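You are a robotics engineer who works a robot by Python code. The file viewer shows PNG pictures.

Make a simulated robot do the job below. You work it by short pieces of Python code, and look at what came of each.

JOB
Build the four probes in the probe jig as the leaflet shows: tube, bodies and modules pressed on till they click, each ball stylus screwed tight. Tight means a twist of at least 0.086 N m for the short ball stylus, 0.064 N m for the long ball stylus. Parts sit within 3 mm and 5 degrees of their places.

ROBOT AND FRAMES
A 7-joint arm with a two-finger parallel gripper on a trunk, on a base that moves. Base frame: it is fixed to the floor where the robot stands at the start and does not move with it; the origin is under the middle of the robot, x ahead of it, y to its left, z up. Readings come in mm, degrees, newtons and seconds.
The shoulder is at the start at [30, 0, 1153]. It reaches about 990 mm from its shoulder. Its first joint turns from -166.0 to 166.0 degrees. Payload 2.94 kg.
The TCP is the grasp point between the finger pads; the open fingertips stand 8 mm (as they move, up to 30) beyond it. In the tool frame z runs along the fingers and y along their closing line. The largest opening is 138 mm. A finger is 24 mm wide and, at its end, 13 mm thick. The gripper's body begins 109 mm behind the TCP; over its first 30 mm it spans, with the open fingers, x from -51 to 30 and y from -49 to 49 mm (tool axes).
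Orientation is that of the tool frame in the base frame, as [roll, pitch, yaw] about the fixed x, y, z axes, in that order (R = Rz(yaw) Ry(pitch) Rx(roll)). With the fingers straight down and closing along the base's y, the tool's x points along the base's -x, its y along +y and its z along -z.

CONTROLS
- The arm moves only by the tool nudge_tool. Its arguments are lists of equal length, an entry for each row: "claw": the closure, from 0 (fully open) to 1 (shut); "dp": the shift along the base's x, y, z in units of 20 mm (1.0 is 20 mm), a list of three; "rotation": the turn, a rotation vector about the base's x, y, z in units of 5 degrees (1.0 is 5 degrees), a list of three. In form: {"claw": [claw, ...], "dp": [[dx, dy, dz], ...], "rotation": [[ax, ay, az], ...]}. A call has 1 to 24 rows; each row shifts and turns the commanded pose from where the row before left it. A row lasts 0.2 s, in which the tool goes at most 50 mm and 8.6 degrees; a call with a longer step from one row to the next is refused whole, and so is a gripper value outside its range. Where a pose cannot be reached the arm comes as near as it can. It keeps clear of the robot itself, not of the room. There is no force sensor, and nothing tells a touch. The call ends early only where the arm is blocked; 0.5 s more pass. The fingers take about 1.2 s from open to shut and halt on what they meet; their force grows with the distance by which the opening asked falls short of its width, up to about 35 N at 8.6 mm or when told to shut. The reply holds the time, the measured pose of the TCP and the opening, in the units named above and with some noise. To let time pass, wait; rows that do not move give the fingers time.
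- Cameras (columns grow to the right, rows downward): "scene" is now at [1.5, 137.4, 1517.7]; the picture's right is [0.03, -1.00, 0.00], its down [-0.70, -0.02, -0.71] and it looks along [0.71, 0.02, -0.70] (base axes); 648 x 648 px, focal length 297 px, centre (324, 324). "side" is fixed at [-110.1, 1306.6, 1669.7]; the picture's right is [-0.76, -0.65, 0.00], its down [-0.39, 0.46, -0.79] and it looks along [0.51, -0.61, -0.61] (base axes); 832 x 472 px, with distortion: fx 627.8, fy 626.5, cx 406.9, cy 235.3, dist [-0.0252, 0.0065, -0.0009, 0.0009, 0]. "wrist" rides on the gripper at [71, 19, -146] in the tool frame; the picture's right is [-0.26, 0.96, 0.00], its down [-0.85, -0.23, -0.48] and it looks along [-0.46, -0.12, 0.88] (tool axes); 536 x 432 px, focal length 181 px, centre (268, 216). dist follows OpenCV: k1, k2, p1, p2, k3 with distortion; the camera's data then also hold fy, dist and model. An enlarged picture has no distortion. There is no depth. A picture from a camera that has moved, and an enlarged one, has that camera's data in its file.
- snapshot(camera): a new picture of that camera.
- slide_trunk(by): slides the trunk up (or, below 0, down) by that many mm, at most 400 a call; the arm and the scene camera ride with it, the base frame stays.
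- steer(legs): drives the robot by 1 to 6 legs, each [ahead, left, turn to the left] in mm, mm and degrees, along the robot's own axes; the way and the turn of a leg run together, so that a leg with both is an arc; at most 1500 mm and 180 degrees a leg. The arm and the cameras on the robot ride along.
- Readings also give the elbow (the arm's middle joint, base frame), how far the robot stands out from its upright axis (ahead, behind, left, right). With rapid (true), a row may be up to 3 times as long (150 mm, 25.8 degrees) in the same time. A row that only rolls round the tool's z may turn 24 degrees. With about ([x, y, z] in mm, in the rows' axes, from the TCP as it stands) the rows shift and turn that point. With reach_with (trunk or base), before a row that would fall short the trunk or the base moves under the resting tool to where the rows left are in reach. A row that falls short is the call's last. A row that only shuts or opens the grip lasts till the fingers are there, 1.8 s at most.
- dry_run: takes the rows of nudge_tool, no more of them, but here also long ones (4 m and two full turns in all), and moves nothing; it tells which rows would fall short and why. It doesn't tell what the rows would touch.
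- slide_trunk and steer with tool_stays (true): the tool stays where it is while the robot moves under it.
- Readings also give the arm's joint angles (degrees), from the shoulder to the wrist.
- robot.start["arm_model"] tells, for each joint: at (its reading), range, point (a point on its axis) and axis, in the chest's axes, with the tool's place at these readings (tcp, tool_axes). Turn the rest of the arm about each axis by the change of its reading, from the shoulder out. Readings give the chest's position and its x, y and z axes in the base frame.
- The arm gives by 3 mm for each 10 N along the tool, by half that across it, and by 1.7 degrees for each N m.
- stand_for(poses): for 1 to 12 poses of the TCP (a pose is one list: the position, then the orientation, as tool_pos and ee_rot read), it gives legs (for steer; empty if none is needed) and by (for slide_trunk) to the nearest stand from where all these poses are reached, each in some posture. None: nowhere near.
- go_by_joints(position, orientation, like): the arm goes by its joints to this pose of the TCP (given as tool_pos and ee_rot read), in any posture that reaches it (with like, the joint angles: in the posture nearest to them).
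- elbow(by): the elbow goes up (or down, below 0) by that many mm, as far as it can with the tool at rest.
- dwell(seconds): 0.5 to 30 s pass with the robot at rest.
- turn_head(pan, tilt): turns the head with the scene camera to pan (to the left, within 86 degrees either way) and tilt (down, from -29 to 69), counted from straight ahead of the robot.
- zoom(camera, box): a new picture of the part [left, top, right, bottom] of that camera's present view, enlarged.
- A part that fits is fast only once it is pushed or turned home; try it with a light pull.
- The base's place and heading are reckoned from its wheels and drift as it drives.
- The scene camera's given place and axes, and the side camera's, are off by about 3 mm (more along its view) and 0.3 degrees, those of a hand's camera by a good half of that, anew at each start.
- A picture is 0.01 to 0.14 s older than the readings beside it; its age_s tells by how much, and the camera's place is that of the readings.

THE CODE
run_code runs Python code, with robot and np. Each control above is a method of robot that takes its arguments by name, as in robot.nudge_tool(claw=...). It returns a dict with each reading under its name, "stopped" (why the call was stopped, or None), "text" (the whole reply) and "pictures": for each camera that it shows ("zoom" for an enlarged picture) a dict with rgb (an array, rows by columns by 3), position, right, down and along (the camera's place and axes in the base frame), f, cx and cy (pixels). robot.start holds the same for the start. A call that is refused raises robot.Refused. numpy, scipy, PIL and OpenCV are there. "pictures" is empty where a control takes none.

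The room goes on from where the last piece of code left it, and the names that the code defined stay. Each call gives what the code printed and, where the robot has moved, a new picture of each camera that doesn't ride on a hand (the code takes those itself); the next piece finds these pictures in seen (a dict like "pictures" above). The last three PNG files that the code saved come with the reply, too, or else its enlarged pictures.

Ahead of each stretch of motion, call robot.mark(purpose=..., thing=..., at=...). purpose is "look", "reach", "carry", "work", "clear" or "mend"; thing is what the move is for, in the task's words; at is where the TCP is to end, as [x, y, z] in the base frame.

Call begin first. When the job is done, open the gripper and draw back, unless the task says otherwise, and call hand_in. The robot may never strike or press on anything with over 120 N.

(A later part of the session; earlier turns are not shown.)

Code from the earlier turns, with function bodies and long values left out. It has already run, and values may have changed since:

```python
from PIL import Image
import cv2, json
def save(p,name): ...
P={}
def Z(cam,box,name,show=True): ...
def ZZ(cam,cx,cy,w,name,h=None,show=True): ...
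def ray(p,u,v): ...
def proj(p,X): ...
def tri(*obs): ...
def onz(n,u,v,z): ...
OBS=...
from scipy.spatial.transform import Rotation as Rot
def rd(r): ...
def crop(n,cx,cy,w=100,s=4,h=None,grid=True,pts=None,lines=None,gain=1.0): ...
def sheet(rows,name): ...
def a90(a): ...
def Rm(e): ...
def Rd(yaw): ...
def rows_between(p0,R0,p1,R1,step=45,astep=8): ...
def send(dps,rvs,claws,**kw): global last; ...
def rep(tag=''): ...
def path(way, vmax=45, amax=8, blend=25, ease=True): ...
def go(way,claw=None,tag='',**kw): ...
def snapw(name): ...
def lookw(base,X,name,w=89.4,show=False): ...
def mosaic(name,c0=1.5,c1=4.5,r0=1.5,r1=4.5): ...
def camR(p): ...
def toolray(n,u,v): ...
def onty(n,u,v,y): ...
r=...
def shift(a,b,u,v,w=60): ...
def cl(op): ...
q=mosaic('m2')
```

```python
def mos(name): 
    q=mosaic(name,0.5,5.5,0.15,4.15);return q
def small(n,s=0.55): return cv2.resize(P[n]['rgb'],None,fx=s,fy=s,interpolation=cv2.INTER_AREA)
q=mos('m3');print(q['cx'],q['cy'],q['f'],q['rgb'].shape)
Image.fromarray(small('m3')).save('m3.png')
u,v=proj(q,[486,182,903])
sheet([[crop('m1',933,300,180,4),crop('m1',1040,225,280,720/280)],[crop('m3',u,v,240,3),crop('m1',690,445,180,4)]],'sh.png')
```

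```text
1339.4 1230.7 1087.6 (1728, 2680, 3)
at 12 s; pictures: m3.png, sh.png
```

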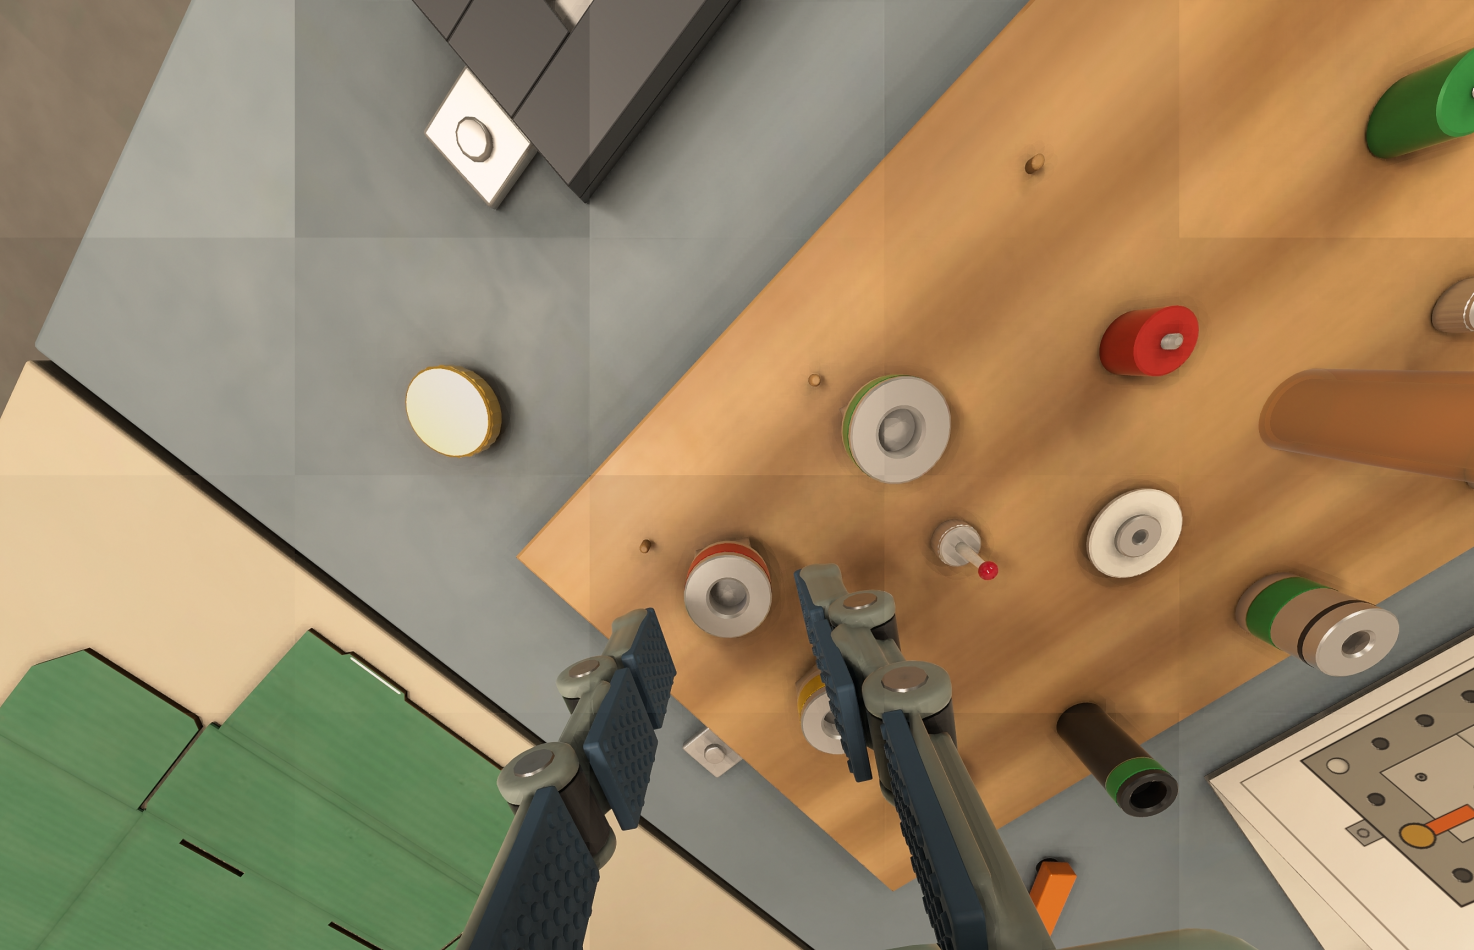

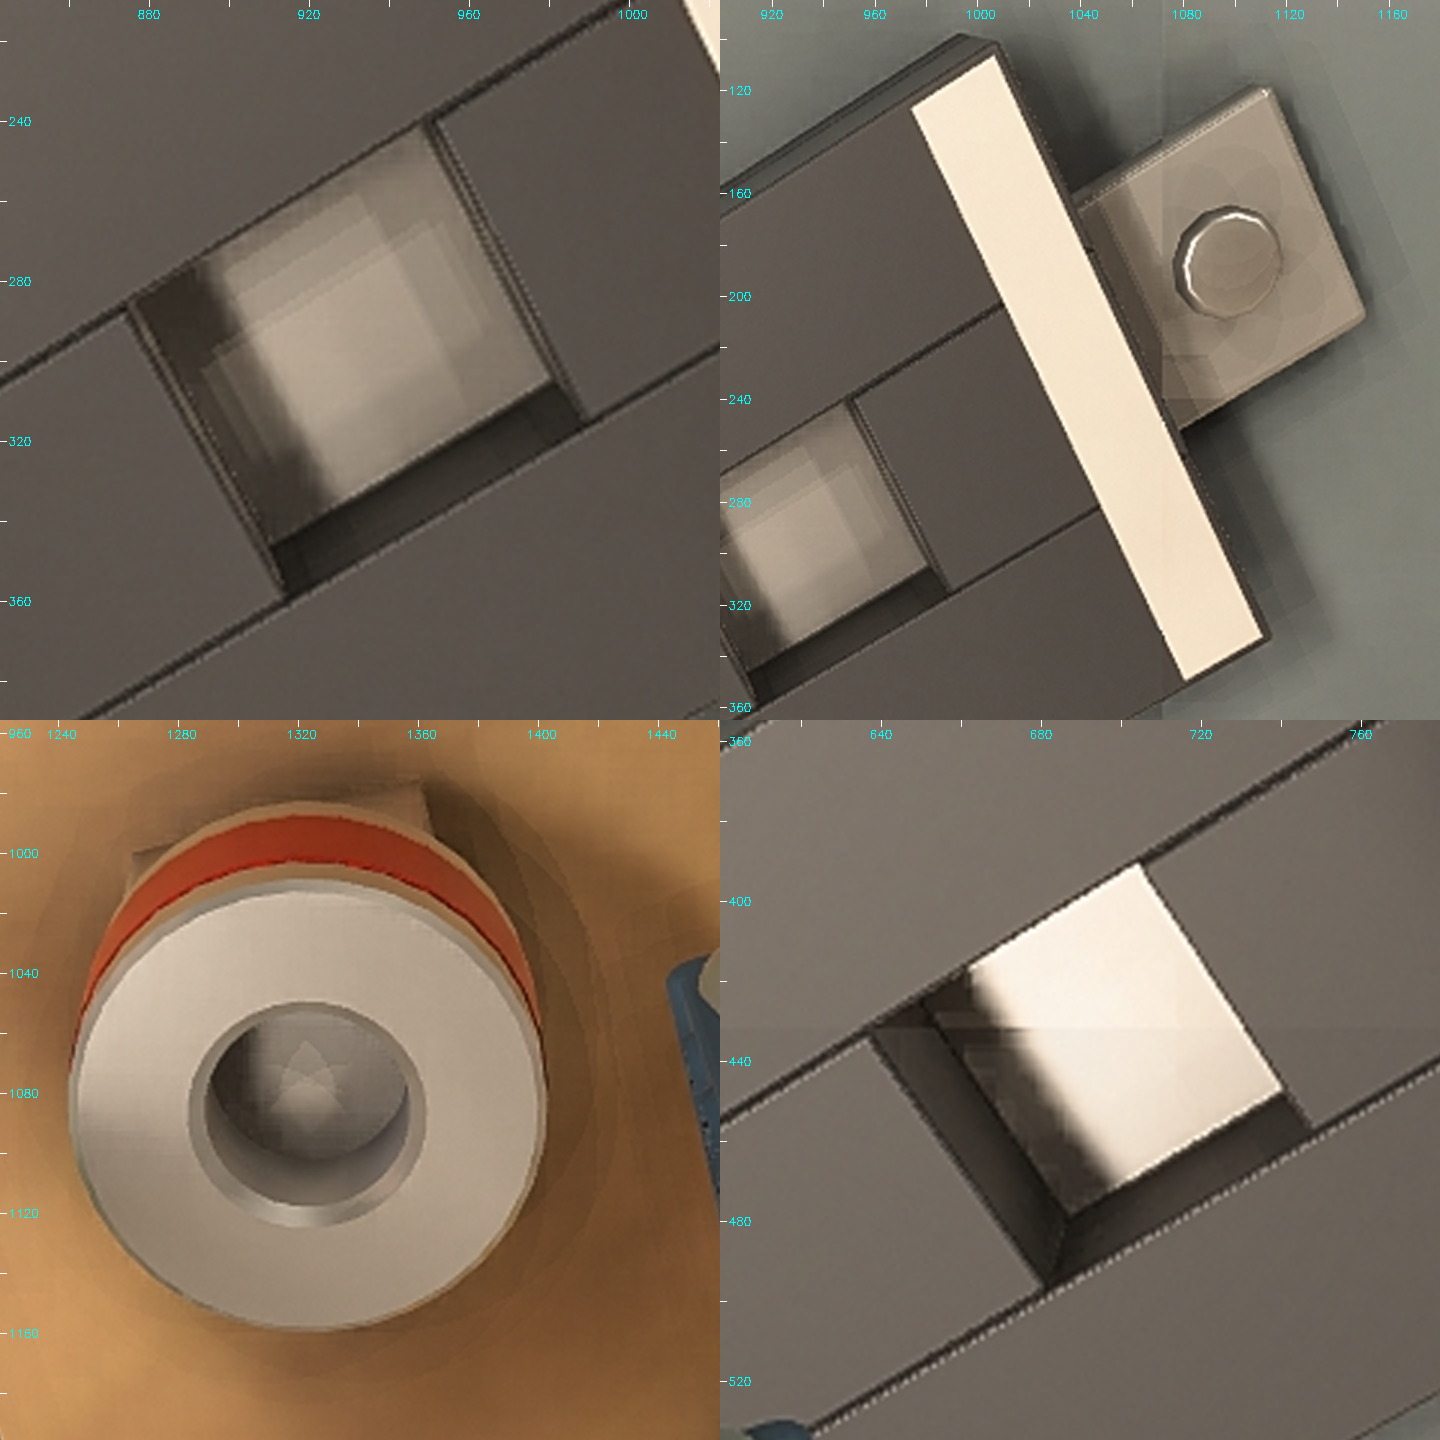

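```python
lib=r'''
from scipy.ndimage import map_coordinates, gaussian_filter1d
from scipy.optimize import least_squares
import scipy.sparse as sp
Rc0=Rot.from_matrix(np.array([[-0.2622,0.9650,0],[-0.8485,-0.2306,-0.4762],[-0.4596,-0.1249,0.8793]]).T)
tc0=np.array([71,19,-146.])
def setcam(p,tp,tR):
    if 'orig' not in p: p['orig']=(np.array(p['position']),Rot.from_matrix(camR(p)))
    R=(tR*HE['R']).as_matrix();p['position']=tp+tR.apply(HE['t']);p['right'],p['down'],p['along']=R.T.copy();p['tp']=np.array(tp,float);p['tR']=tR
def initcam(n):
    p=P[n]
    if 'orig' not in p: p['orig']=(np.array(p['position']),Rot.from_matrix(camR(p)))
    R1=Rm(p['rd']['ee_rot']);R2=p['orig'][1]*HE['gR'].inv()
    R=Rot.concatenate([R1,R2,p['cR']]).mean()
    t=(np.array(p['rd']['tool_pos'])+p['orig'][0]-R.apply(HE['gt']))/2
    setcam(p,t,R)
def samp(p,xy):
    im=p['rgb']
    mx=xy[...,0].astype(np.float32);my=xy[...,1].astype(np.float32)
    return np.stack([map_coordinates(im[...,c],[my,mx],order=1,mode='nearest',output=np.float32) for c in range(3)],-1)
def edges(p,uv,nrm,search=4,mode='any',thr=3,tw=1.5,near=0.5):
    # returns offset along the normal and strength
    s=np.arange(-search-4,search+4.01,0.5);tg=np.stack([-nrm[:,1],nrm[:,0]],1)
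    pr=0
    for k in (-tw,0,tw): pr=pr+samp(p,uv[:,None,:]+s[None,:,None]*nrm[:,None,:]+k*tg[:,None,:])/3
    if mode=='ridge': g=gaussian_filter1d(pr.mean(-1),2.4,axis=1,order=2)*8
    else:
        d=gaussian_filter1d(pr,1.6,axis=1,order=1)*2
        if isinstance(mode,str):
            if mode=='any': g=np.linalg.norm(d,axis=-1)/1.7
            elif mode=='+': g=d.mean(-1)
            elif mode=='-': g=-d.mean(-1)
        else: g=d@(np.array(mode,float)/np.linalg.norm(mode))
    pk=(g[:,1:-1]>=g[:,:-2])&(g[:,1:-1]>g[:,2:])
    w=(1-near*(np.abs(s[1:-1])/search)**2)*(np.abs(s[1:-1])<=search)
    sc=np.where(pk,g[:,1:-1]*w,0);i=sc.argmax(1)+1;k=np.arange(len(uv))
    a,b,c=g[k,i-1],g[k,i],g[k,i+1]
    off=s[i]+0.5*0.5*(a-c)/np.where(np.abs(a-2*b+c)<1e-6,-1,a-2*b+c)
    H,W=p['rgb'].shape[:2]
    ok=(sc.max(1)>0)&(b>thr)&(uv[:,0]>12)&(uv[:,0]<W-12)&(uv[:,1]>12)&(uv[:,1]<H-12)
    if 'mask' in p:
        ok&=~p['mask'][np.clip(uv[:,1].astype(int),0,H-1),np.clip(uv[:,0].astype(int),0,W-1)]
    return off,b,ok
def onzv(p,uv,z):
    uv=np.atleast_2d(uv)
    d=p['along']+((uv[:,0]-p['cx'])/p['f'])[:,None]*p['right']+((uv[:,1]-p['cy'])/p['f'])[:,None]*p['down']
    return p['position']+d*((z-p['position'][2])/d[:,2])[:,None]
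def circ(X,r,a0=0,a1=360,n=90):
    a=np.radians(np.linspace(a0,a1,n));return np.array(X,float)+r*np.stack([np.cos(a),np.sin(a),0*a],1)
def azim(p,X):
    d=p['position']-X;return np.degrees(np.arctan2(d[1],d[0]))
def fit_circle(n,X,r,arc=None,search=(5,2.5,1.5),mode='any',fixr=False,thr=2.5,N=120):
    # arc: (a0,a1) in degrees from the side that faces the camera
    p=P[n];X=np.array(X,float);az=azim(p,X)
    arcs=[(0,357)] if arc is None else (arc if isinstance(arc,list) else [arc])
    a=np.radians(az+np.concatenate([np.linspace(u,v,max(5,int(N*(v-u)/360))) for u,v in arcs]))
    e=np.stack([np.cos(a),np.sin(a),0*a],1);t=np.stack([-e[:,1],e[:,0],0*a],1)
    for s in search:
        uv=proj(p,X+r*e);tg=proj(p,X+r*e+0.01*t)-uv;tg/=np.linalg.norm(tg,axis=1)[:,None]
        nr=np.stack([tg[:,1],-tg[:,0]],1);nr*=np.sign(np.sum(nr*(proj(p,X+(r+.01)*e)-uv),1))[:,None]
        off,st,ok=edges(p,uv,nr,s,mode,thr)
        if ok.sum()<8: return None
        m=(uv+off[:,None]*nr)[ok];Q=onzv(p,m,X[2])
        sc=np.linalg.norm(p['position']-X)/p['f']
        f=lambda x:(np.linalg.norm(Q[:,:2]-x[:2],axis=1)-(r if fixr else x[2]))/sc
        o=least_squares(f,[X[0],X[1],r],loss='cauchy',f_scale=max(0.35,s/5))
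        X[:2]=o.x[:2];r=r if fixr else o.x[2]
    res=f(o.x);inl=np.abs(res)<0.8
    return dict(X=X,r=r,uv=proj(p,X),rms=float(np.sqrt(np.mean(res[inl]**2))) if inl.any() else 9,frac=inl.sum()/len(a),m=m[inl])
def fit_ball(n,X,r=2.5,win=3.0):
    p=P[n];uv=proj(p,X);d=np.linalg.norm(p['position']-X);rp=r*p['f']/((X-p['position'])@p['along'])
    H,W=p['rgb'].shape[:2];w=int(rp*win)
    if not(w<uv[0]<W-w and w<uv[1]<H-w): return None
    x0,y0=int(uv[0])-w,int(uv[1])-w;c=p['rgb'][y0:y0+2*w,x0:x0+2*w].astype(float)
    m=((c[...,1]<0.42*c[...,0])&(c[...,0]>70)&(c[...,2]>c[...,1]*0.8)).astype(np.uint8)
    k,lab,st,ce=cv2.connectedComponentsWithStats(m)
    if k<2: return None
    i=1+st[1:,4].argmax()
    if not 0.5<st[i,4]/(np.pi*rp*rp)<2.2: return None
    uv=np.array([x0+st[i,0]+(st[i,2]-1)/2,y0+st[i,1]+(st[i,3]-1)/2])
    o,dv=ray(p,*uv)
    for s in (4,2):
        e1=np.cross(dv,p['down']);e1/=np.linalg.norm(e1);e2=np.cross(dv,e1);a=np.linspace(0,2*np.pi,48,endpoint=False)
        e=np.cos(a)[:,None]*e1+np.sin(a)[:,None]*e2;C=o+dv*d
        q=proj(p,C+r*e);nr=proj(p,C+(r+.1)*e)-q;nr/=np.linalg.norm(nr,axis=1)[:,None]
        off,stv,ok=edges(p,q,nr,s,(-0.2,1,0.2),3,tw=0.7)
        if ok.sum()<20: return None
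        mm=(q+off[:,None]*nr)[ok];D=p['along']+((mm[:,0]-p['cx'])/p['f'])[:,None]*p['right']+((mm[:,1]-p['cy'])/p['f'])[:,None]*p['down']
        D=D/(D@dv)[:,None]*d;Q=np.stack([D@e1,D@e2],1)
        oo=least_squares(lambda x:(np.linalg.norm(Q-x[:2],axis=1)-x[2])*p['f']/d,[0,0,r],loss='cauchy',f_scale=0.5)
        dv=dv*d+oo.x[0]*e1+oo.x[1]*e2;dv/=np.linalg.norm(dv);r=oo.x[2]
    return dict(uv=proj(p,o+dv*d),r=r,frac=np.mean(np.abs(oo.fun)<0.8)*ok.mean())
def fit_line(n,A,B,search=(8,2),mode='any',step=3,thr=2.5,minn=8):
    p=P[n];A=np.array(A,float);B=np.array(B,float)
    t=np.linspace(0,1,max(10,int(np.linalg.norm(B-A)/step)));X=A+t[:,None]*(B-A)
    X=X[(X-p['position'])@p['along']>30]
    if len(X)<minn: return None
    uv=proj(p,X);H,W=p['rgb'].shape[:2]
    uv=uv[(uv[:,0]>12)&(uv[:,0]<W-12)&(uv[:,1]>12)&(uv[:,1]<H-12)]
    if len(uv)<minn: return None
    tg=uv[-1]-uv[0];L=np.linalg.norm(tg);tg/=L;nr=np.array([tg[1],-tg[0]]);s=(uv-uv[0])@tg/L;co=np.zeros(2)
    rng=np.random.default_rng(0)
    for k,se in enumerate(search):
        base=co[0]+co[1]*s
        off,st,ok=edges(p,uv+base[:,None]*nr,np.tile(nr,(len(uv),1)),se,mode,thr,tw=2.5,near=0.3)
        if ok.sum()<minn: return None
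        y=(base+off)[ok];x=s[ok];best=None
        for it in range(150):
            i,j=rng.choice(len(x),2,replace=False);b=(y[j]-y[i])/(x[j]-x[i]);a=y[i]-b*x[i]
            if abs(b)>2*search[0]: continue
            sc=np.sum((np.abs(a+b*x-y)<0.7)*np.sqrt(st[ok]))
            if best is None or sc>best[0]: best=(sc,a,b)
        if best is None: return None
        inl=np.abs(best[1]+best[2]*x-y)<0.9
        if inl.sum()<minn: return None
        co=np.polyfit(x[inl],y[inl],1)[::-1]
    xs=np.percentile(x[inl],[10,90])
    return dict(uv=uv[0]+np.outer(xs*L,tg)+np.outer(co[0]+co[1]*xs,nr),n=int(inl.sum()),frac=inl.sum()/len(uv),off=co[0]+co[1]*xs)
'''
open('lib.py','w').write(lib);exec(lib)
HE=dict(R=Rc0,t=tc0.copy(),gR=Rc0,gt=tc0.copy())
for n in ['m0','m1','m2','m3']: initcam(n)
# rough landmarks through the hand camera
for n,pts in {'m1':{'jA':(1007,102,882),'jB':(1113,333,882),'jC':(279,807,882),'jD':(131,663,882),'bFL':(1571,309,875),'bFR':(191,1021,875),'shG':(546,1056,907),'stA':(625,1165,913),'disc':(812,1110,883)},
              'm2':{'bFR':(404,430,875),'bBR':(1088,1037,875),'shG':(1101,200,907),'shR':(787,502,907),'stA':(1261,454,913),'disc':(1535,393,883),'tube':(1552,860,924)}}.items():
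    for k,(u,v,z) in pts.items(): print(n,k,onz(n,u,v,z))
for k,a,b in [('bFR',(191,1021),(404,430)),('shG',(546,1056),(1101,200)),('stA',(625,1165),(1261,454)),('disc',(812,1110),(1535,393))]: print(k,tri(('m1',*a),('m2',*b)))
```

```text
m1 jA [268.44 476.91 882.  ]
m1 jB [327.39 485.07 882.  ]
m1 jC [366.3  208.29 882.  ]
m1 jD [307.09 200.06 882.  ]
m1 bFL [368.91 593.28 875.  ]
m1 bFR [435.91 115.69 875.  ]
m1 shG [472.22 248.8  907.  ]
m1 stA [523.68 251.79 913.  ]
m1 disc [557.95 306.72 883.  ]
m2 bFR [435.43 115.9  875.  ]
m2 bBR [674.93 148.39 875.  ]
m2 shG [471.7  250.66 907.  ]
m2 shR [484.6  179.24 907.  ]
m2 stA [523.03 253.28 913.  ]
m2 disc [558.   307.71 883.  ]
m2 tube [629.33 264.42 924.  ]
bFR (array([435.47, 116.25, 875.58]), [0.1, 0.1])
shG (array([471.04, 250.2 , 908.65]), [0.35, 0.35])
stA (array([522.13, 252.96, 914.49]), [0.14, 0.14])
disc (array([557.21, 307.19, 883.91]), [0.23, 0.23])
at 12 s; pictures: none, as the robot has not moved
```

```python
lib2=r'''
def fr(x,y,yaw,z):
    c,s=np.cos(np.radians(yaw)),np.sin(np.radians(yaw))
    return lambda a,b,h=0:np.array([x+c*a-s*b,y+s*a+c*b,z+h])
def LINES(G):
    B=fr(G['bx'],G['by'],G['byaw'],G['bz']);J=fr(G['jx'],G['jy'],G['jyaw'],G['jz'])
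    L={'bF':(B(0,0),B(0,G['bL'])),'bR':(B(0,0),B(G['bW'],0)),'bB':(B(G['bW'],0),B(G['bW'],G['bL'])),'bLf':(B(0,G['bL']),B(G['bW'],G['bL']))}
    w,l,s=G['jW']/2,G['jL']/2,G['js']
    L.update({'jF':(J(-w,-l),J(-w,l)),'jB':(J(w,-l),J(w,l)),'jR':(J(-w,-l),J(w,-l)),
      'sF':(J(-s,-l),J(-s,l-9)),'sB':(J(s,-l),J(s,l-9)),
      'w1':(J(-w+1,G['w1'],G['wz']),J(w-1,G['w1'],G['wz'])),'w2':(J(-w+1,G['w2'],G['wz']),J(w-1,G['w2'],G['wz']))})
    for k in range(4):
        c=(1.5-k)*G['pitch']
        L['pa%d'%(k+1)]=(J(-s+1,c+G['jc']),J(s-1,c+G['jc']));L['pb%d'%(k+1)]=(J(-s+1,c-G['jc']),J(s-1,c-G['jc']))
    return L
def pocket(k,h=0): return fr(G['jx'],G['jy'],G['jyaw'],G['jz'])(0,(2.5-k)*G['pitch'],h)
def PT(k,G_=None):
    g=G_ or G;return np.array([g[k+'.x'],g[k+'.y'],g[PTS[k]['z']]])
def addpt(k,X,zname,kind,**kw):
    G[k+'.x'],G[k+'.y']=float(X[0]),float(X[1]);G.setdefault(zname,float(X[2]));PTS[k]=dict(z=zname,kind=kind,on=True,**kw)
def observe(n,fine=False,verbose=False):
    p=P[n];ob=[]
    for k,(A,B) in LINES(G).items():
        if k[0]=='p' and (not fine or int(k[2]) in p.get('filled',FILLED)): continue
        if k[0]=='s' and not fine: continue
        mode='ridge' if k[0]=='s' else 'any'
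        se=((2.5,1.5) if fine else (9,2))
        o=fit_line(n,A,B,se,mode,step=1 if k[0]=='p' else 2.5,thr=1.2 if k[0]=='s' else 2.5)
        if o is not None and o['frac']>(0.6 if k[0] in 'pw' else 0.2): ob.append(('L',k,o['uv'],{'b':0.7,'j':1.0,'s':0.4,'w':0.4,'p':1.0}[k[0]]))
    on=p.setdefault('on',[k for k,v in PTS.items() if v['on']]);p.setdefault('filled',set(FILLED))
    H,W=p['rgb'].shape[:2]
    for k in on:
        v=PTS[k];X=PT(k)
        if (X-p['position'])@p['along']<30: continue
        uv=proj(p,X)
        if not(20<uv[0]<W-20 and 20<uv[1]<H-20): continue
        if v['kind']=='ball':
            o=fit_ball(n,X,v['r'])
            if o and o['frac']>0.7: ob.append(('P',k,o['uv'],0.35))
        else:
            o=fit_circle(n,X,v['r'],arc=v.get('arc'),search=(2,1.3) if fine else (7,3,1.5),mode=v.get('mode','any'),fixr=not fine)
            if o and o['frac']>0.6 and abs(o['r']-v['r'])<0.3:
                ob.append(('P',k,o['uv'],0.5))
                if verbose: print(n,k,round(o['r'],2),round(o['frac'],2))
    p['ob']=ob;return ob
def picres(p,tp,tR,he,g,L):
    R=(tR*he['R']).as_matrix();c=tp+tR.apply(he['t']);out=[]
    for ty,k,uv,sg in p['ob']:
        if ty=='P':
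            d=(PT(k,g)-c)@R;out.append((np.array([p['cx'],p['cy']])+p['f']*d[:2]/d[2]-uv)/sg)
        else:
            nn=np.cross((L[k][0]-c)@R,(L[k][1]-c)@R);nn/=np.linalg.norm(nn[:2])
            out.append(((uv[:,0]-p['cx'])*nn[0]+(uv[:,1]-p['cy'])*nn[1]+p['f']*nn[2])/sg)
    pri=[(tp-p['rd']['tool_pos'])/0.6,(tR*Rm(p['rd']['ee_rot']).inv()).as_rotvec(degrees=True)/0.16,
         (tp+tR.apply(he['gt'])-p['orig'][0])/0.8,(tR*he['gR']*p['orig'][1].inv()).as_rotvec(degrees=True)/0.13]
    return np.concatenate(out+pri),2*len(out)
def BA(names,free=None,he=True,iters=6):
    gk=list(G) if free is None else list(free)
    G0=dict(G);H0=dict(HE);T0=[(P[n]['tp'].copy(),P[n]['tR']) for n in names]
    ng=len(gk)+(12 if he else 0);x=np.zeros(ng+6*len(names))
    rv=lambda v:Rot.from_rotvec(v,degrees=True)
    def glob(x):
        g=dict(G0)
        for i,k in enumerate(gk): g[k]+=x[i]
        h=dict(H0)
        if he:
            y=x[len(gk):ng];h=dict(t=H0['t']+y[:3],R=rv(y[3:6])*H0['R'],gt=H0['gt']+y[6:9],gR=rv(y[9:12])*H0['gR'])
        return g,h,LINES(g)
    def gpri(g,h):
        r=[(g[k]-PRI[k][0])/PRI[k][1] if k in PRI else (g[k]-G0[k])/5 for k in gk]
        if he: r+=list((h['t']-h['gt'])/1.5)+list((h['R']*h['gR'].inv()).as_rotvec(degrees=True)/0.17)+list((h['gt']-tc0)/0.35)+list((h['gR']*Rc0.inv()).as_rotvec(degrees=True)/0.2)
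        return np.array(r)
    def tool(x,i):
        y=x[ng+6*i:ng+6*i+6];return T0[i][0]+y[:3],rv(y[3:])*T0[i][1]
    e=1e-4
    for it in range(iters):
        gl=glob(x);pert=[]
        for j in range(ng):
            x2=x.copy();x2[j]+=e;pert.append(glob(x2))
        A=np.zeros((len(x),len(x)));b=np.zeros(len(x))
        if ng:
            r0=gpri(*gl[:2]);J=np.stack([(gpri(*q[:2])-r0)/e for q in pert],1);A[:ng,:ng]+=J.T@J;b[:ng]+=J.T@r0
        for i,n in enumerate(names):
            p=P[n];t=tool(x,i);r0,no=picres(p,*t,gl[1],gl[0],gl[2]);cols=[];idx=[]
            used={o[1] for o in p['ob']}
            for j in range(ng):
                if j<len(gk) and '.' in gk[j] and gk[j].rsplit('.',1)[0] not in used: continue
                cols.append((picres(p,*t,pert[j][1],pert[j][0],pert[j][2])[0]-r0)/e);idx.append(j)
            for j in range(ng+6*i,ng+6*i+6):
                x2=x.copy();x2[j]+=e;cols.append((picres(p,*tool(x2,i),gl[1],gl[0],gl[2])[0]-r0)/e);idx.append(j)
            J=np.stack(cols,1);w=np.ones(len(r0));cs=max(2.0,16/2**it)
            w[:no]=1/(1+np.repeat((r0[:no].reshape(-1,2)**2).sum(1),2)/cs**2)
            A[np.ix_(idx,idx)]+=J.T@(w[:,None]*J);b[idx]+=J.T@(w*r0)
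        x=x-np.linalg.solve(A,b)
    g,h,L=glob(x);G.update(g);HE.update(h);sd=np.sqrt(np.diag(np.linalg.inv(A)))
    for i,n in enumerate(names): setcam(P[n],*tool(x,i));P[n]['sd']=sd[ng+6*i:ng+6*i+6]
    return dict(zip(gk,sd)),sd[len(gk):ng]
def resid(n,full=True):
    p=P[n];r,no=picres(p,p['tp'],p['tR'],HE,G,LINES(G))
    s=' '.join('%s(%.1f,%.1f)'%(o[1],*(r[2*i:2*i+2]*o[3])) for i,o in enumerate(p['ob']) if full or np.abs(r[2*i:2*i+2]).max()>3)
    print(n,'nobs',len(p['ob']),'tp',p['tp'],'-cmd',p['tp']-p['cp'],(p['tR']*p['cR'].inv()).as_rotvec(degrees=True),'-read',p['tp']-p['rd']['tool_pos'],'sd',p.get('sd',np.zeros(6))[:3],'|',s)
'''
open('lib2.py','w').write(lib2);exec(lib2)
FILLED=set();PTS={};PRI={'pitch':(70,0.1),'wz':(0.2,0.2)}
G=dict(bx=435.5,by=116.1,byaw=7.9,bz=875.5,bL=481,bW=241,jx=317.3,jy=342.6,jyaw=8.05,jz=882.5,jW=59.5,jL=279.5,js=10.3,jc=10.6,pitch=70,w1=131.5,w2=139.5,wz=0.2)
def conv(X): # fixed-camera estimate -> hand-camera frame
    return np.array([X[0]+2.5+(X[0]-320)*0.008+ (X[1]-250)*0.004,X[1]-6.7+(X[1]-250)*0.002,X[2]+0.7])
T0={k:conv(tri(*o)[0]) for k,o in OBS.items()}
T0['boY']=(T0['boR']+T0['boG'])/2
for k in ['shG','stA','disc','shR','tube']: print(k,T0[k])
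for k in 'RGBY': addpt('sh'+k,T0['sh'+k],'z_sh','circ',r=7.0)
for k in 'RGBY': addpt('bo'+k,T0['bo'+k],'z_bo','circ',r=5.0)
for k in 'ABC': addpt('st'+k,T0['st'+k],'z_st','ball',r=3.0)
addpt('stL',T0['stL'],'z_stL','ball',r=3.0)
for k in '1234': addpt('sb'+k,T0['sb'+k],'z_sb','ball',r=2.5)
for n in ['m0','m1','m2','m3']:
    observe(n,verbose=True);resid(n)
```

```text
shG [472.43 250.19 908.64]
stA [522.68 253.37 914.03]
disc [557.05 308.21 884.27]
shR [485.44 179.62 908.75]
tube [628.69 264.84 925.22]
m0 shG 7.0 0.68
m0 nobs 15 tp [ 310.89  408.61 1008.63] -cmd [ 0.89 -1.39 -1.37] [0.01 0.12 0.01] -read [ 0.59 -0.29 -0.67] sd [0. 0. 0.] | bF(-1.0,-2.4) bR(2.5,2.9) bB(1.3,0.1) bLf(4.1,3.7) jF(0.4,1.6) jB(0.7,2.3) jR(2.8,3.1) w1(6.1,6.0) w2(5.9,5.7) shG(4.3,-1.0) stA(4.1,-1.6) stB(3.2,-3.5) stL(0.7,-1.3) sb3(2.2,-3.4) sb4(3.1,-3.3)
m1 shG 7.0 0.67
m1 boR 5.0 0.73
m1 nobs 16 tp [ 310.31  409.76 1009.05] -cmd [ 0.31 -0.24 -0.95] [-0.05  0.02  0.03] -read [ 0.01  0.36 -0.35] sd [0. 0. 0.] | bF(-2.3,-3.3) bR(0.0,0.6) bB(0.7,-0.4) bLf(-1.0,-1.3) jF(-1.3,-0.3) jB(-0.7,0.9) jR(0.3,0.7) w1(1.8,2.0) w2(1.4,1.6) shG(3.1,0.7) boR(-0.0,-2.1) stA(2.8,0.3) stB(1.2,-1.9) stL(-1.5,0.7) sb3(-0.4,-1.6) sb4(0.6,-1.6)
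m2 nobs 4 tp [488.15 180.82 949.49] -cmd [ 2.15 -0.68 -0.51] [0.14 0.2  0.13] -read [ 0.55 -0.68 -0.91] sd [0. 0. 0.] | bF(-3.2,-2.7) bR(1.1,3.1) bB(0.0,0.5) stA(2.8,-0.2)
m3 nobs 6 tp [488.15 180.82 949.49] -cmd [ 2.15 -0.68 -0.51] [0.14 0.2  0.13] -read [ 0.55 -0.68 -0.91] sd [0. 0. 0.] | bF(-3.0,-2.2) bR(1.0,3.0) bB(0.3,1.2) jB(-0.6,0.9) jR(3.7,4.4) stA(2.6,-0.0)
at 12 s; pictures: none, as the robot has not moved
```

```python
def rect(n,X,half=17,s=14,rings=(),gain=1.0):
    p=P[n];k=int(2*half*s);g=(np.arange(k)-(k-1)/2)/s
    # picture up = +x, left = +y
    XX=np.stack(np.broadcast_arrays(X[0]-g[:,None],X[1]-g[None,:],np.full((k,k),X[2])),-1)
    uv=proj(p,XX.reshape(-1,3)).reshape(k,k,2).astype(np.float32)
    o=cv2.remap(p['rgb'],uv[...,0],uv[...,1],cv2.INTER_CUBIC)
    o=np.ascontiguousarray(np.clip(o*gain,0,255).astype(np.uint8));c=(k-1)/2
    for r in rings:
        for a in np.arange(0,360,15): cv2.circle(o,(int((c+r*s*np.cos(np.radians(a)))*16),int((c+r*s*np.sin(np.radians(a)))*16)),16,(0,255,255),-1,cv2.LINE_AA,4)
    for i in range(-int(half),int(half)+1):
        cv2.line(o,(int(c+i*s),0),(int(c+i*s),10 if i%5==0 else 4),(255,255,255),1);cv2.line(o,(0,int(c+i*s)),(10 if i%5==0 else 4,int(c+i*s)),(255,255,255),1)
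    cv2.drawMarker(o,(int(round(c)),int(round(c))),(255,0,255),0,10,1)
    return o
for n in ['m0','m1','m2','m3']: P[n]['ob']=[o for o in P[n]['ob']]
sd=BA(['m1','m3'],free=[k for k in G if k not in('js','jc','wz','pitch')])
for n in ['m1','m3']: resid(n)
sheet([[rect('m3',PT('shR'),rings=(7,13)),rect('m3',PT('shG'),rings=(7,13)),rect('m3',PT('boG'),rings=(5,11.5))],[rect('m3',T0['disc']),rect('m3',T0['tube']),rect('m1',PT('shG'),rings=(7,13))]],'sh.png')
```

```text
m1 nobs 16 tp [ 310.34  409.7  1009.48] -cmd [ 0.34 -0.3  -0.52] [-0.07  0.06  0.04] -read [0.04 0.3  0.08] sd [0.47 0.47 0.42] | bF(-0.1,-0.3) bR(0.1,0.3) bB(0.8,-0.4) bLf(0.1,-0.1) jF(0.5,-0.4) jB(0.8,0.6) jR(-0.6,-0.6) w1(0.0,-0.0) w2(0.1,-0.1) shG(0.0,0.0) boR(0.0,-0.0) stA(0.1,0.1) stB(0.0,0.0) stL(-0.0,0.0) sb3(0.0,-0.0) sb4(0.0,0.0)
m3 nobs 6 tp [487.85 181.07 949.56] -cmd [ 1.85 -0.43 -0.44] [0.17 0.26 0.23] -read [ 0.25 -0.43 -0.84] sd [0.46 0.47 0.42] | bF(0.0,0.2) bR(-0.3,0.2) bB(-0.3,0.1) jB(-0.3,-0.2) jR(0.2,0.2) stA(-0.1,-0.0)
at 12 s; pictures: sh.png
```

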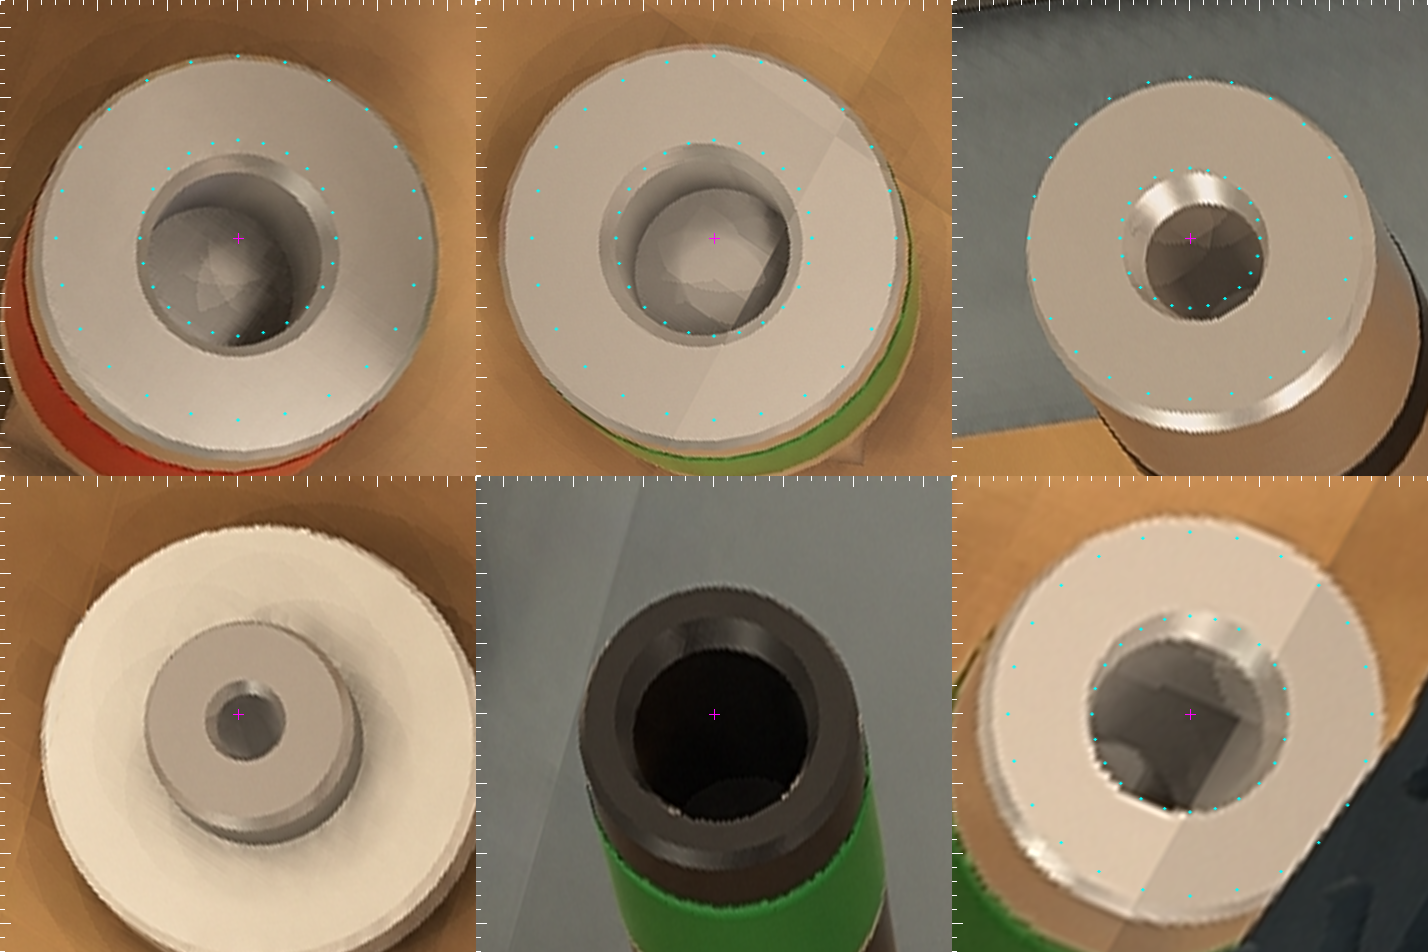

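```python
lib3=r'''
def coarse(n,X,rs,rng=2.5,s=8):
    p=P[n];half=max(rs)+rng+1;k=int(2*half*s)|1;g=(np.arange(k)-(k-1)/2)/s
    XX=np.stack(np.broadcast_arrays(X[0]+g[:,None],X[1]+g[None,:],np.full((k,k),X[2])),-1)
    uv=proj(p,XX.reshape(-1,3)).reshape(k,k,2).astype(np.float32)
    o=cv2.remap(p['rgb'],uv[...,0],uv[...,1],cv2.INTER_LINEAR).astype(np.float32)
    o=cv2.GaussianBlur(o,(0,0),1.2);gx=np.gradient(o,axis=0);gy=np.gradient(o,axis=1)
    m=int(rng*s);c=(k-1)//2;sc=np.zeros((2*m+1,2*m+1))
    for r in rs:
        for a in np.linspace(0,2*np.pi,72,endpoint=False):
            i,j=c+int(round(r*s*np.cos(a))),c+int(round(r*s*np.sin(a)))
            w=(slice(i-m,i+m+1),slice(j-m,j+m+1))
            v=np.linalg.norm(gx[w]*np.cos(a)+gy[w]*np.sin(a),axis=-1);t=np.linalg.norm(-gx[w]*np.sin(a)+gy[w]*np.cos(a),axis=-1)
            v=np.maximum(v-t,0);sc+=v/(v+5)
    i,j=np.unravel_index(sc.argmax(),sc.shape)
    return np.array([X[0]+(i-m)/s,X[1]+(j-m)/s,X[2]]),sc.max()/72/len(rs)
def rim(n,X,r,rs=None,rng=2.5,arc=None,mode='any'):
    X1,sc=coarse(n,X,rs or [r],rng)
    o=fit_circle(n,X1,r,arc=arc,search=(1.8,1.3),mode=mode,thr=1.5)
    if o: o['sc']=sc
    return o
'''
open('lib3.py','w').write(lib3);exec(lib3)
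lib2=lib2.replace("o=fit_circle(n,X,v['r'],arc=v.get('arc'),search=(2,1.3) if fine else (7,3,1.5),mode=v.get('mode','any'),fixr=not fine)","o=rim(n,X,v['r'],v.get('rs'),rng=1.0 if fine and v.get('seen') else 2.5,arc=v.get('arc'))")
lib2=lib2.replace("if o and o['frac']>0.6 and abs(o['r']-v['r'])<0.3:","if o and o['frac']>0.7 and o['sc']>0.35 and abs(o['r']-v['r'])<0.25:")
lib2=lib2.replace("round(o['frac'],2))","round(o['frac'],2),round(o['sc'],2))")
exec(lib2)
for k in 'RGBY': PTS['sh'+k].update(r=7.2,rs=[7.2,14.0]);PTS['bo'+k].update(r=5.2,rs=[5.2,11.7])
addpt('disc',T0['disc']+[0,-0.5,0],'z_disc','circ',r=2.9,rs=[2.9,6.8])
addpt('tube',T0['tube'],'z_tube','circ',r=7.2,rs=[7.2,9.3])
for n in ['m0','m1','m2','m3']: P[n].pop('on',None)
NAMES=['m1','m3']
for it in range(2):
    for n in NAMES: observe(n,fine=it>0,verbose=it>0)
    sd=BA(NAMES)
for n in NAMES: resid(n)
print({k:(round(v,2),round(sd[0][k],2)) for k,v in G.items() if '.' not in k});print(HE['t'],HE['gt'],(HE['R']*Rc0.inv()).as_rotvec(degrees=True),sd[1])
for k in PTS: print(k,PT(k))
```

```text
m1 shG 7.18 0.98 0.66
m1 boR 5.19 0.98 0.53
m1 disc 2.8 0.98 0.68
m3 shR 7.22 0.99 0.7
m3 shG 7.24 1.0 0.72
m3 boG 5.23 0.96 0.59
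m3 disc 2.87 0.99 0.65
m3 tube 7.28 0.85 0.5
m1 nobs 27 tp [ 310.31  409.74 1009.56] -cmd [ 0.31 -0.26 -0.44] [-0.06  0.06  0.05] -read [0.01 0.34 0.16] sd [0.44 0.44 0.4 ] | bF(-0.1,-0.3) bR(-0.3,0.7) bB(0.6,-0.1) bLf(0.0,-0.0) jF(0.5,0.1) jB(0.9,1.3) jR(-0.4,-0.4) sF(0.1,-0.2) sB(-0.1,0.0) w1(-0.0,0.0) w2(-0.0,0.0) pa1(1.9,2.0) pb1(-0.1,-0.6) pa2(-0.8,-0.8) pb2(0.3,-0.2) pa3(-0.3,-0.4) pb3(0.3,-0.1) pa4(0.0,0.1) pb4(0.5,-0.1) shG(-0.1,-0.1) boR(-0.0,0.0) stA(0.1,0.1) stB(-0.0,-0.0) stL(0.0,0.0) sb3(-0.0,0.0) sb4(-0.0,0.0) disc(0.1,0.1)
m3 nobs 12 tp [487.86 181.01 949.48] -cmd [ 1.86 -0.49 -0.52] [0.15 0.26 0.22] -read [ 0.26 -0.49 -0.92] sd [0.45 0.44 0.4 ] | bF(0.0,0.1) bR(-0.2,0.1) bB(-0.3,0.0) jB(-0.4,-0.0) jR(0.0,0.3) sB(0.1,-0.1) shR(0.0,0.0) shG(0.1,0.0) boG(0.0,-0.0) stA(-0.1,-0.0) disc(-0.1,-0.1) tube(0.0,-0.0)
{'bx': (np.float64(434.57), np.float64(1.15)), 'by': (np.float64(115.76), np.float64(1.08)), 'byaw': (np.float64(7.96), np.float64(0.12)), 'bz': (np.float64(875.53), np.float64(1.29)), 'bL': (np.float64(481.2), np.float64(0.92)), 'bW': (np.float64(240.69), np.float64(0.8)), 'jx': (np.float64(316.84), np.float64(1.12)), 'jy': (np.float64(341.98), np.float64(1.03)), 'jyaw': (np.float64(8.01), np.float64(0.11)), 'jz': (np.float64(882.52), np.float64(1.23)), 'jW': (np.float64(59.47), np.float64(0.19)), 'jL': (np.float64(280.01), np.float64(0.58)), 'js': (np.float64(10.29), np.float64(0.05)), 'jc': (np.float64(10.44), np.float64(0.08)), 'pitch': (np.float64(69.98), np.float64(0.09)), 'w1': (np.float64(131.37), np.float64(0.22)), 'w2': (np.float64(139.48), np.float64(0.23)), 'wz': (np.float64(0.2), np.float64(0.2)), 'z_sh': (np.float64(909.52), np.float64(1.24)), 'z_bo': (np.float64(914.13), np.float64(2.57)), 'z_st': (np.float64(914.28), np.float64(1.24)), 'z_stL':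 (np.float64(940.54), np.float64(3.84)), 'z_sb': (np.float64(880.92), np.float64(3.01)), 'z_disc': (np.float64(884.38), np.float64(1.28)), 'z_tube': (np.float64(924.88), np.float64(3.33))}
[  70.62   18.89 -145.8 ] [  70.87   18.99 -145.74] [ 0.05  0.12 -0.04] [1.12 1.07 1.21 0.12 0.13 0.15 0.32 0.32 0.31 0.11 0.11 0.11]
shR [483.76 179.61 909.52]
shG [470.92 250.12 909.52]
shB [617.34 194.79 909.52]
shY [549.25 186.3  909.52]
boR [593.6  502.38 914.13]
boG [615.85 343.77 914.13]
boB [581.7  581.21 914.13]
boY [604.81 423.42 914.13]
stA [521.5  252.95 914.28]
stB [544.61 413.83 914.28]
stC [520.88 562.43 914.28]
stL [425.68 397.72 940.54]
sb1 [553.07 489.55 880.92]
sb2 [525.19 472.2  880.92]
sb3 [507.76 499.66 880.92]
sb4 [535.37 516.89 880.92]
disc [556.29 307.38 884.38]
tube [628.48 264.42 924.88]
at 12 s; pictures: none, as the robot has not moved
```

```python
for n in ['m0','m2']: initcam(n)
def tray(u,v,n='m2'):
    p=P[n];d=HE['R'].apply([(u-p['cx'])/p['f'],(v-p['cy'])/p['f'],1]);return HE['t'],d
def ontx(u,v,x,n='m2'):
    o,d=tray(u,v,n);return o+d*(x-o[0])/d[0]
for x in (12,13,14,15,16):
    a,b,c,d=ontx(524,633,x),ontx(1028,510,x),ontx(489,641,x),ontx(1069,499,x)
    e,f=ontx(435,803,x),ontx(1110,652,x)
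    print(x,a,b,'mid',(a[1]+b[1])/2,(c[1]+d[1])/2,'dgap',(d[1]-c[1])-(b[1]-a[1]),'prox',e,f)
def onty(u,v,y,n='m2'):
    o,d=tray(u,v,n);return o+d*(y-o[1])/d[1]
for q in [(653,523),(694,639),(614,603),(667,740)]: print(onty(*q,-22))
for x in (10,11,12): print(ontx(653,523,x),ontx(908,456,x))
def square(X,yaw,a=10):
    F=fr(X[0],X[1],yaw,X[2]);return np.array([F(-a,-a),F(-a,a),F(a,a),F(a,-a),F(-a,-a)])
X=PT('shR');X[2]=G['bz']
u,v=proj(P['m3'],X)
sheet([[crop('m3',u,v-30,150,8,h=90,gain=1.5)],[crop('m3',u,v-30,150,8,h=90,gain=1.5,lines=[proj(P['m3'],square(X,-20))])]],'sh.png')
```

```text
12 [ 12.   -38.37  -8.8 ] [12.   33.8  -9.45] mid -2.2858659599947693 -2.2228458784654492 dgap 10.968960266567649 prox [ 12.   -39.09 -48.79] [ 12.    34.85 -49.53]
13 [ 13.   -37.39 -11.14] [ 13.    33.54 -11.78] mid -1.9245908171434962 -1.8626458456950559 dgap 10.781831981850559 prox [ 13.   -38.1  -50.45] [ 13.    34.57 -51.17]
14 [ 14.   -36.42 -13.48] [ 14.    33.29 -14.1 ] mid -1.5633156742922338 -1.5024458129246696 dgap 10.59470369713344 prox [ 14.   -37.12 -52.1 ] [ 14.    34.3  -52.81]
15 [ 15.   -35.44 -15.81] [ 15.    33.04 -16.43] mid -1.202040531440968 -1.1422457801542762 dgap 10.407575412416335 prox [ 15.   -36.13 -53.76] [ 15.    34.03 -54.46]
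16 [ 16.   -34.46 -18.15] [ 16.    32.78 -18.75] mid -0.8407653885896949 -0.7820457473838829 dgap 10.22044712769923 prox [ 16.   -35.14 -55.41] [ 16.    33.76 -56.1 ]
[ 13.64 -22.    18.39]
[ -8.04 -22.    17.86]
[ 16.32 -22.   -16.4 ]
[ -5.78 -22.   -16.77]
[ 10.   -24.61  28.86] [10.   20.3  29.52]
[ 11.   -23.89  25.98] [11.   20.28 26.63]
[ 12.   -23.17  23.1 ] [12.   20.25 23.74]
at 12 s; pictures: sh.png
```

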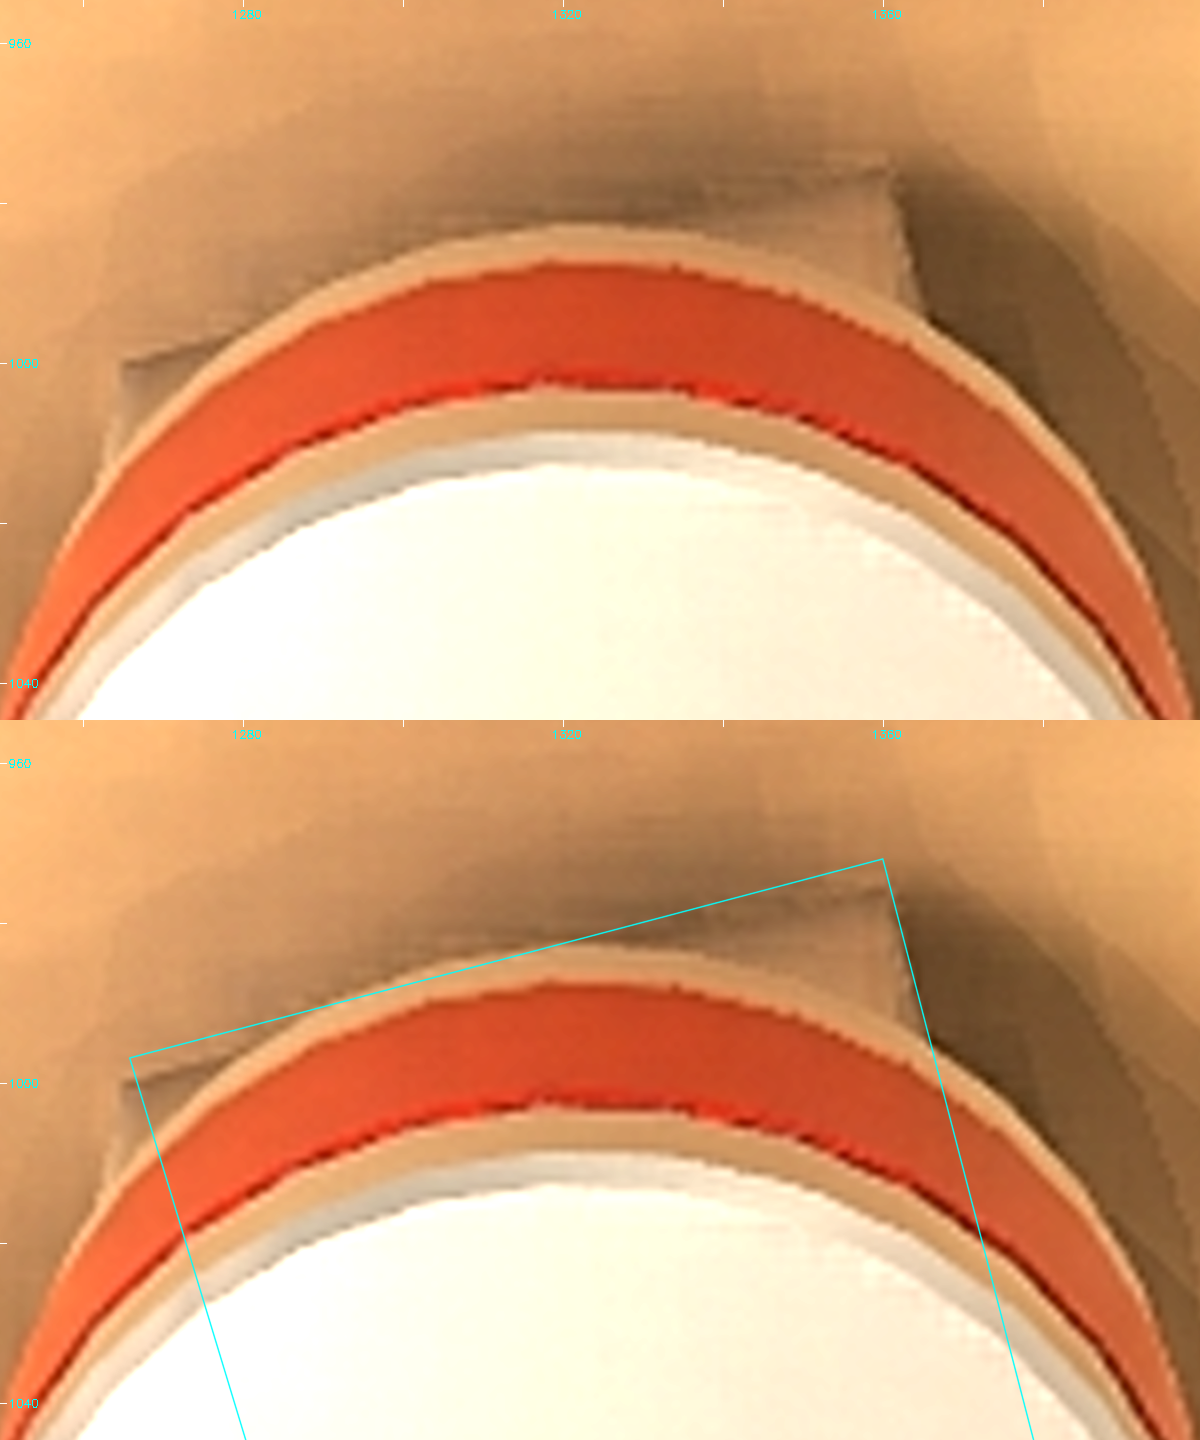

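```python
lib2=lib2.replace("if he: r+=list(","if he: r+=[(h['t'][0]-70.6)/0.4,(h['t'][1]-20.6)/0.25]+list(")
exec(lib2)
sd=BA(NAMES)
for n in NAMES: resid(n,False)
print(HE['t'],PT('shR'),pocket(1))
def yaw2(n,a,b,z):
    d=onz(n,*b,z)-onz(n,*a,z);return a90(np.degrees(np.arctan2(d[1],d[0]))),np.linalg.norm(d)
x0,y0=int(round(u-75)),int(round(v-30-45))
print(yaw2('m3',(x0+(123-3.5)/8,y0+(363-3.5)/8),(x0+(888-3.5)/8,y0+(168-3.5)/8),877.5))
def aim(n,pos,R):
    # command that brings the true tool to (pos,R), given the error seen in picture n
    p=P[n];return (np.array(pos,float)+(p['cp']-p['tp']),p['cR']*p['tR'].inv()*R)
def grip(op,tag='grip'):
    c=1.0 if op is None else cl(op)
    r=send([np.zeros(3)],[np.zeros(3)],[c]);rep(tag);return r
def shot(name,show=None,ba=True):
    mos(name);initcam(name)
    if ba:
        for it in range(2):
            observe(name,fine=it>0);BA([name],free=[k+s for k in P[name]['on'] if not PTS[k].get('seen') for s in('.x','.y')],he=False,iters=5)
        NAMES.append(name);resid(name,False)
    return P[name]
X=PT('shR')
robot.mark(purpose='reach',thing='red shank',at=[X[0],X[1],920.5])
go([(*aim('m3',[X[0],X[1],920.5],Rd(-19.6)),12)])
grip(20)
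PTS['shR']['on']=False
q=shot('g_shR');Image.fromarray(q['rgb'][800:1600,900:1800]).save('a.png')
ZZ('side',525,170,139,'f1')
```

```text
m1 nobs 27 tp [ 310.41  409.66 1009.54] -cmd [ 0.41 -0.34 -0.46] [-0.04  0.05  0.06] -read [0.11 0.26 0.14] sd [0.44 0.44 0.4 ] | 
m3 nobs 12 tp [487.72 180.9  949.49] -cmd [ 1.72 -0.6  -0.51] [0.16 0.26 0.23] -read [ 0.12 -0.6  -0.91] sd [0.43 0.42 0.4 ] | 
[  70.59   20.51 -145.72] [484.16 180.9  909.37] [302.55 447.32 882.39]
(np.float64(-20.48355262791422), np.float64(20.11401828980226))
 t 13.0 pos [482.7, 181.3, 921.0] rot [179.8, 0.2, 160.3] open 44.0 | meas-cmd [ 0.26 -0.19 -0.01] [0.28 0.01 0.13] | q [-9.8, 48.3, -42.8, 92.6, 38.8, 54.6, -27.0] chest [-57.2, 359.4, 1151.6]
grip t 13.7 pos [484.4, 181.3, 920.7] rot [179.9, 0.2, 160.3] open 28.9 | meas-cmd [ 1.96 -0.19 -0.31] [0.19 0.04 0.13] | q [-9.8, 48.4, -42.7, 92.4, 38.8, 54.7, -26.9] chest [-57.1, 359.5, 1151.6]
g_shR nobs 11 tp [484.26 181.05 920.8 ] -cmd [ 1.82 -0.45 -0.21] [ 0.22 -0.06  0.07] -read [-0.14 -0.25  0.1 ] sd [0.09 0.11 0.11] |
at 14 s; pictures: scene, side, a.png, f1.png
```

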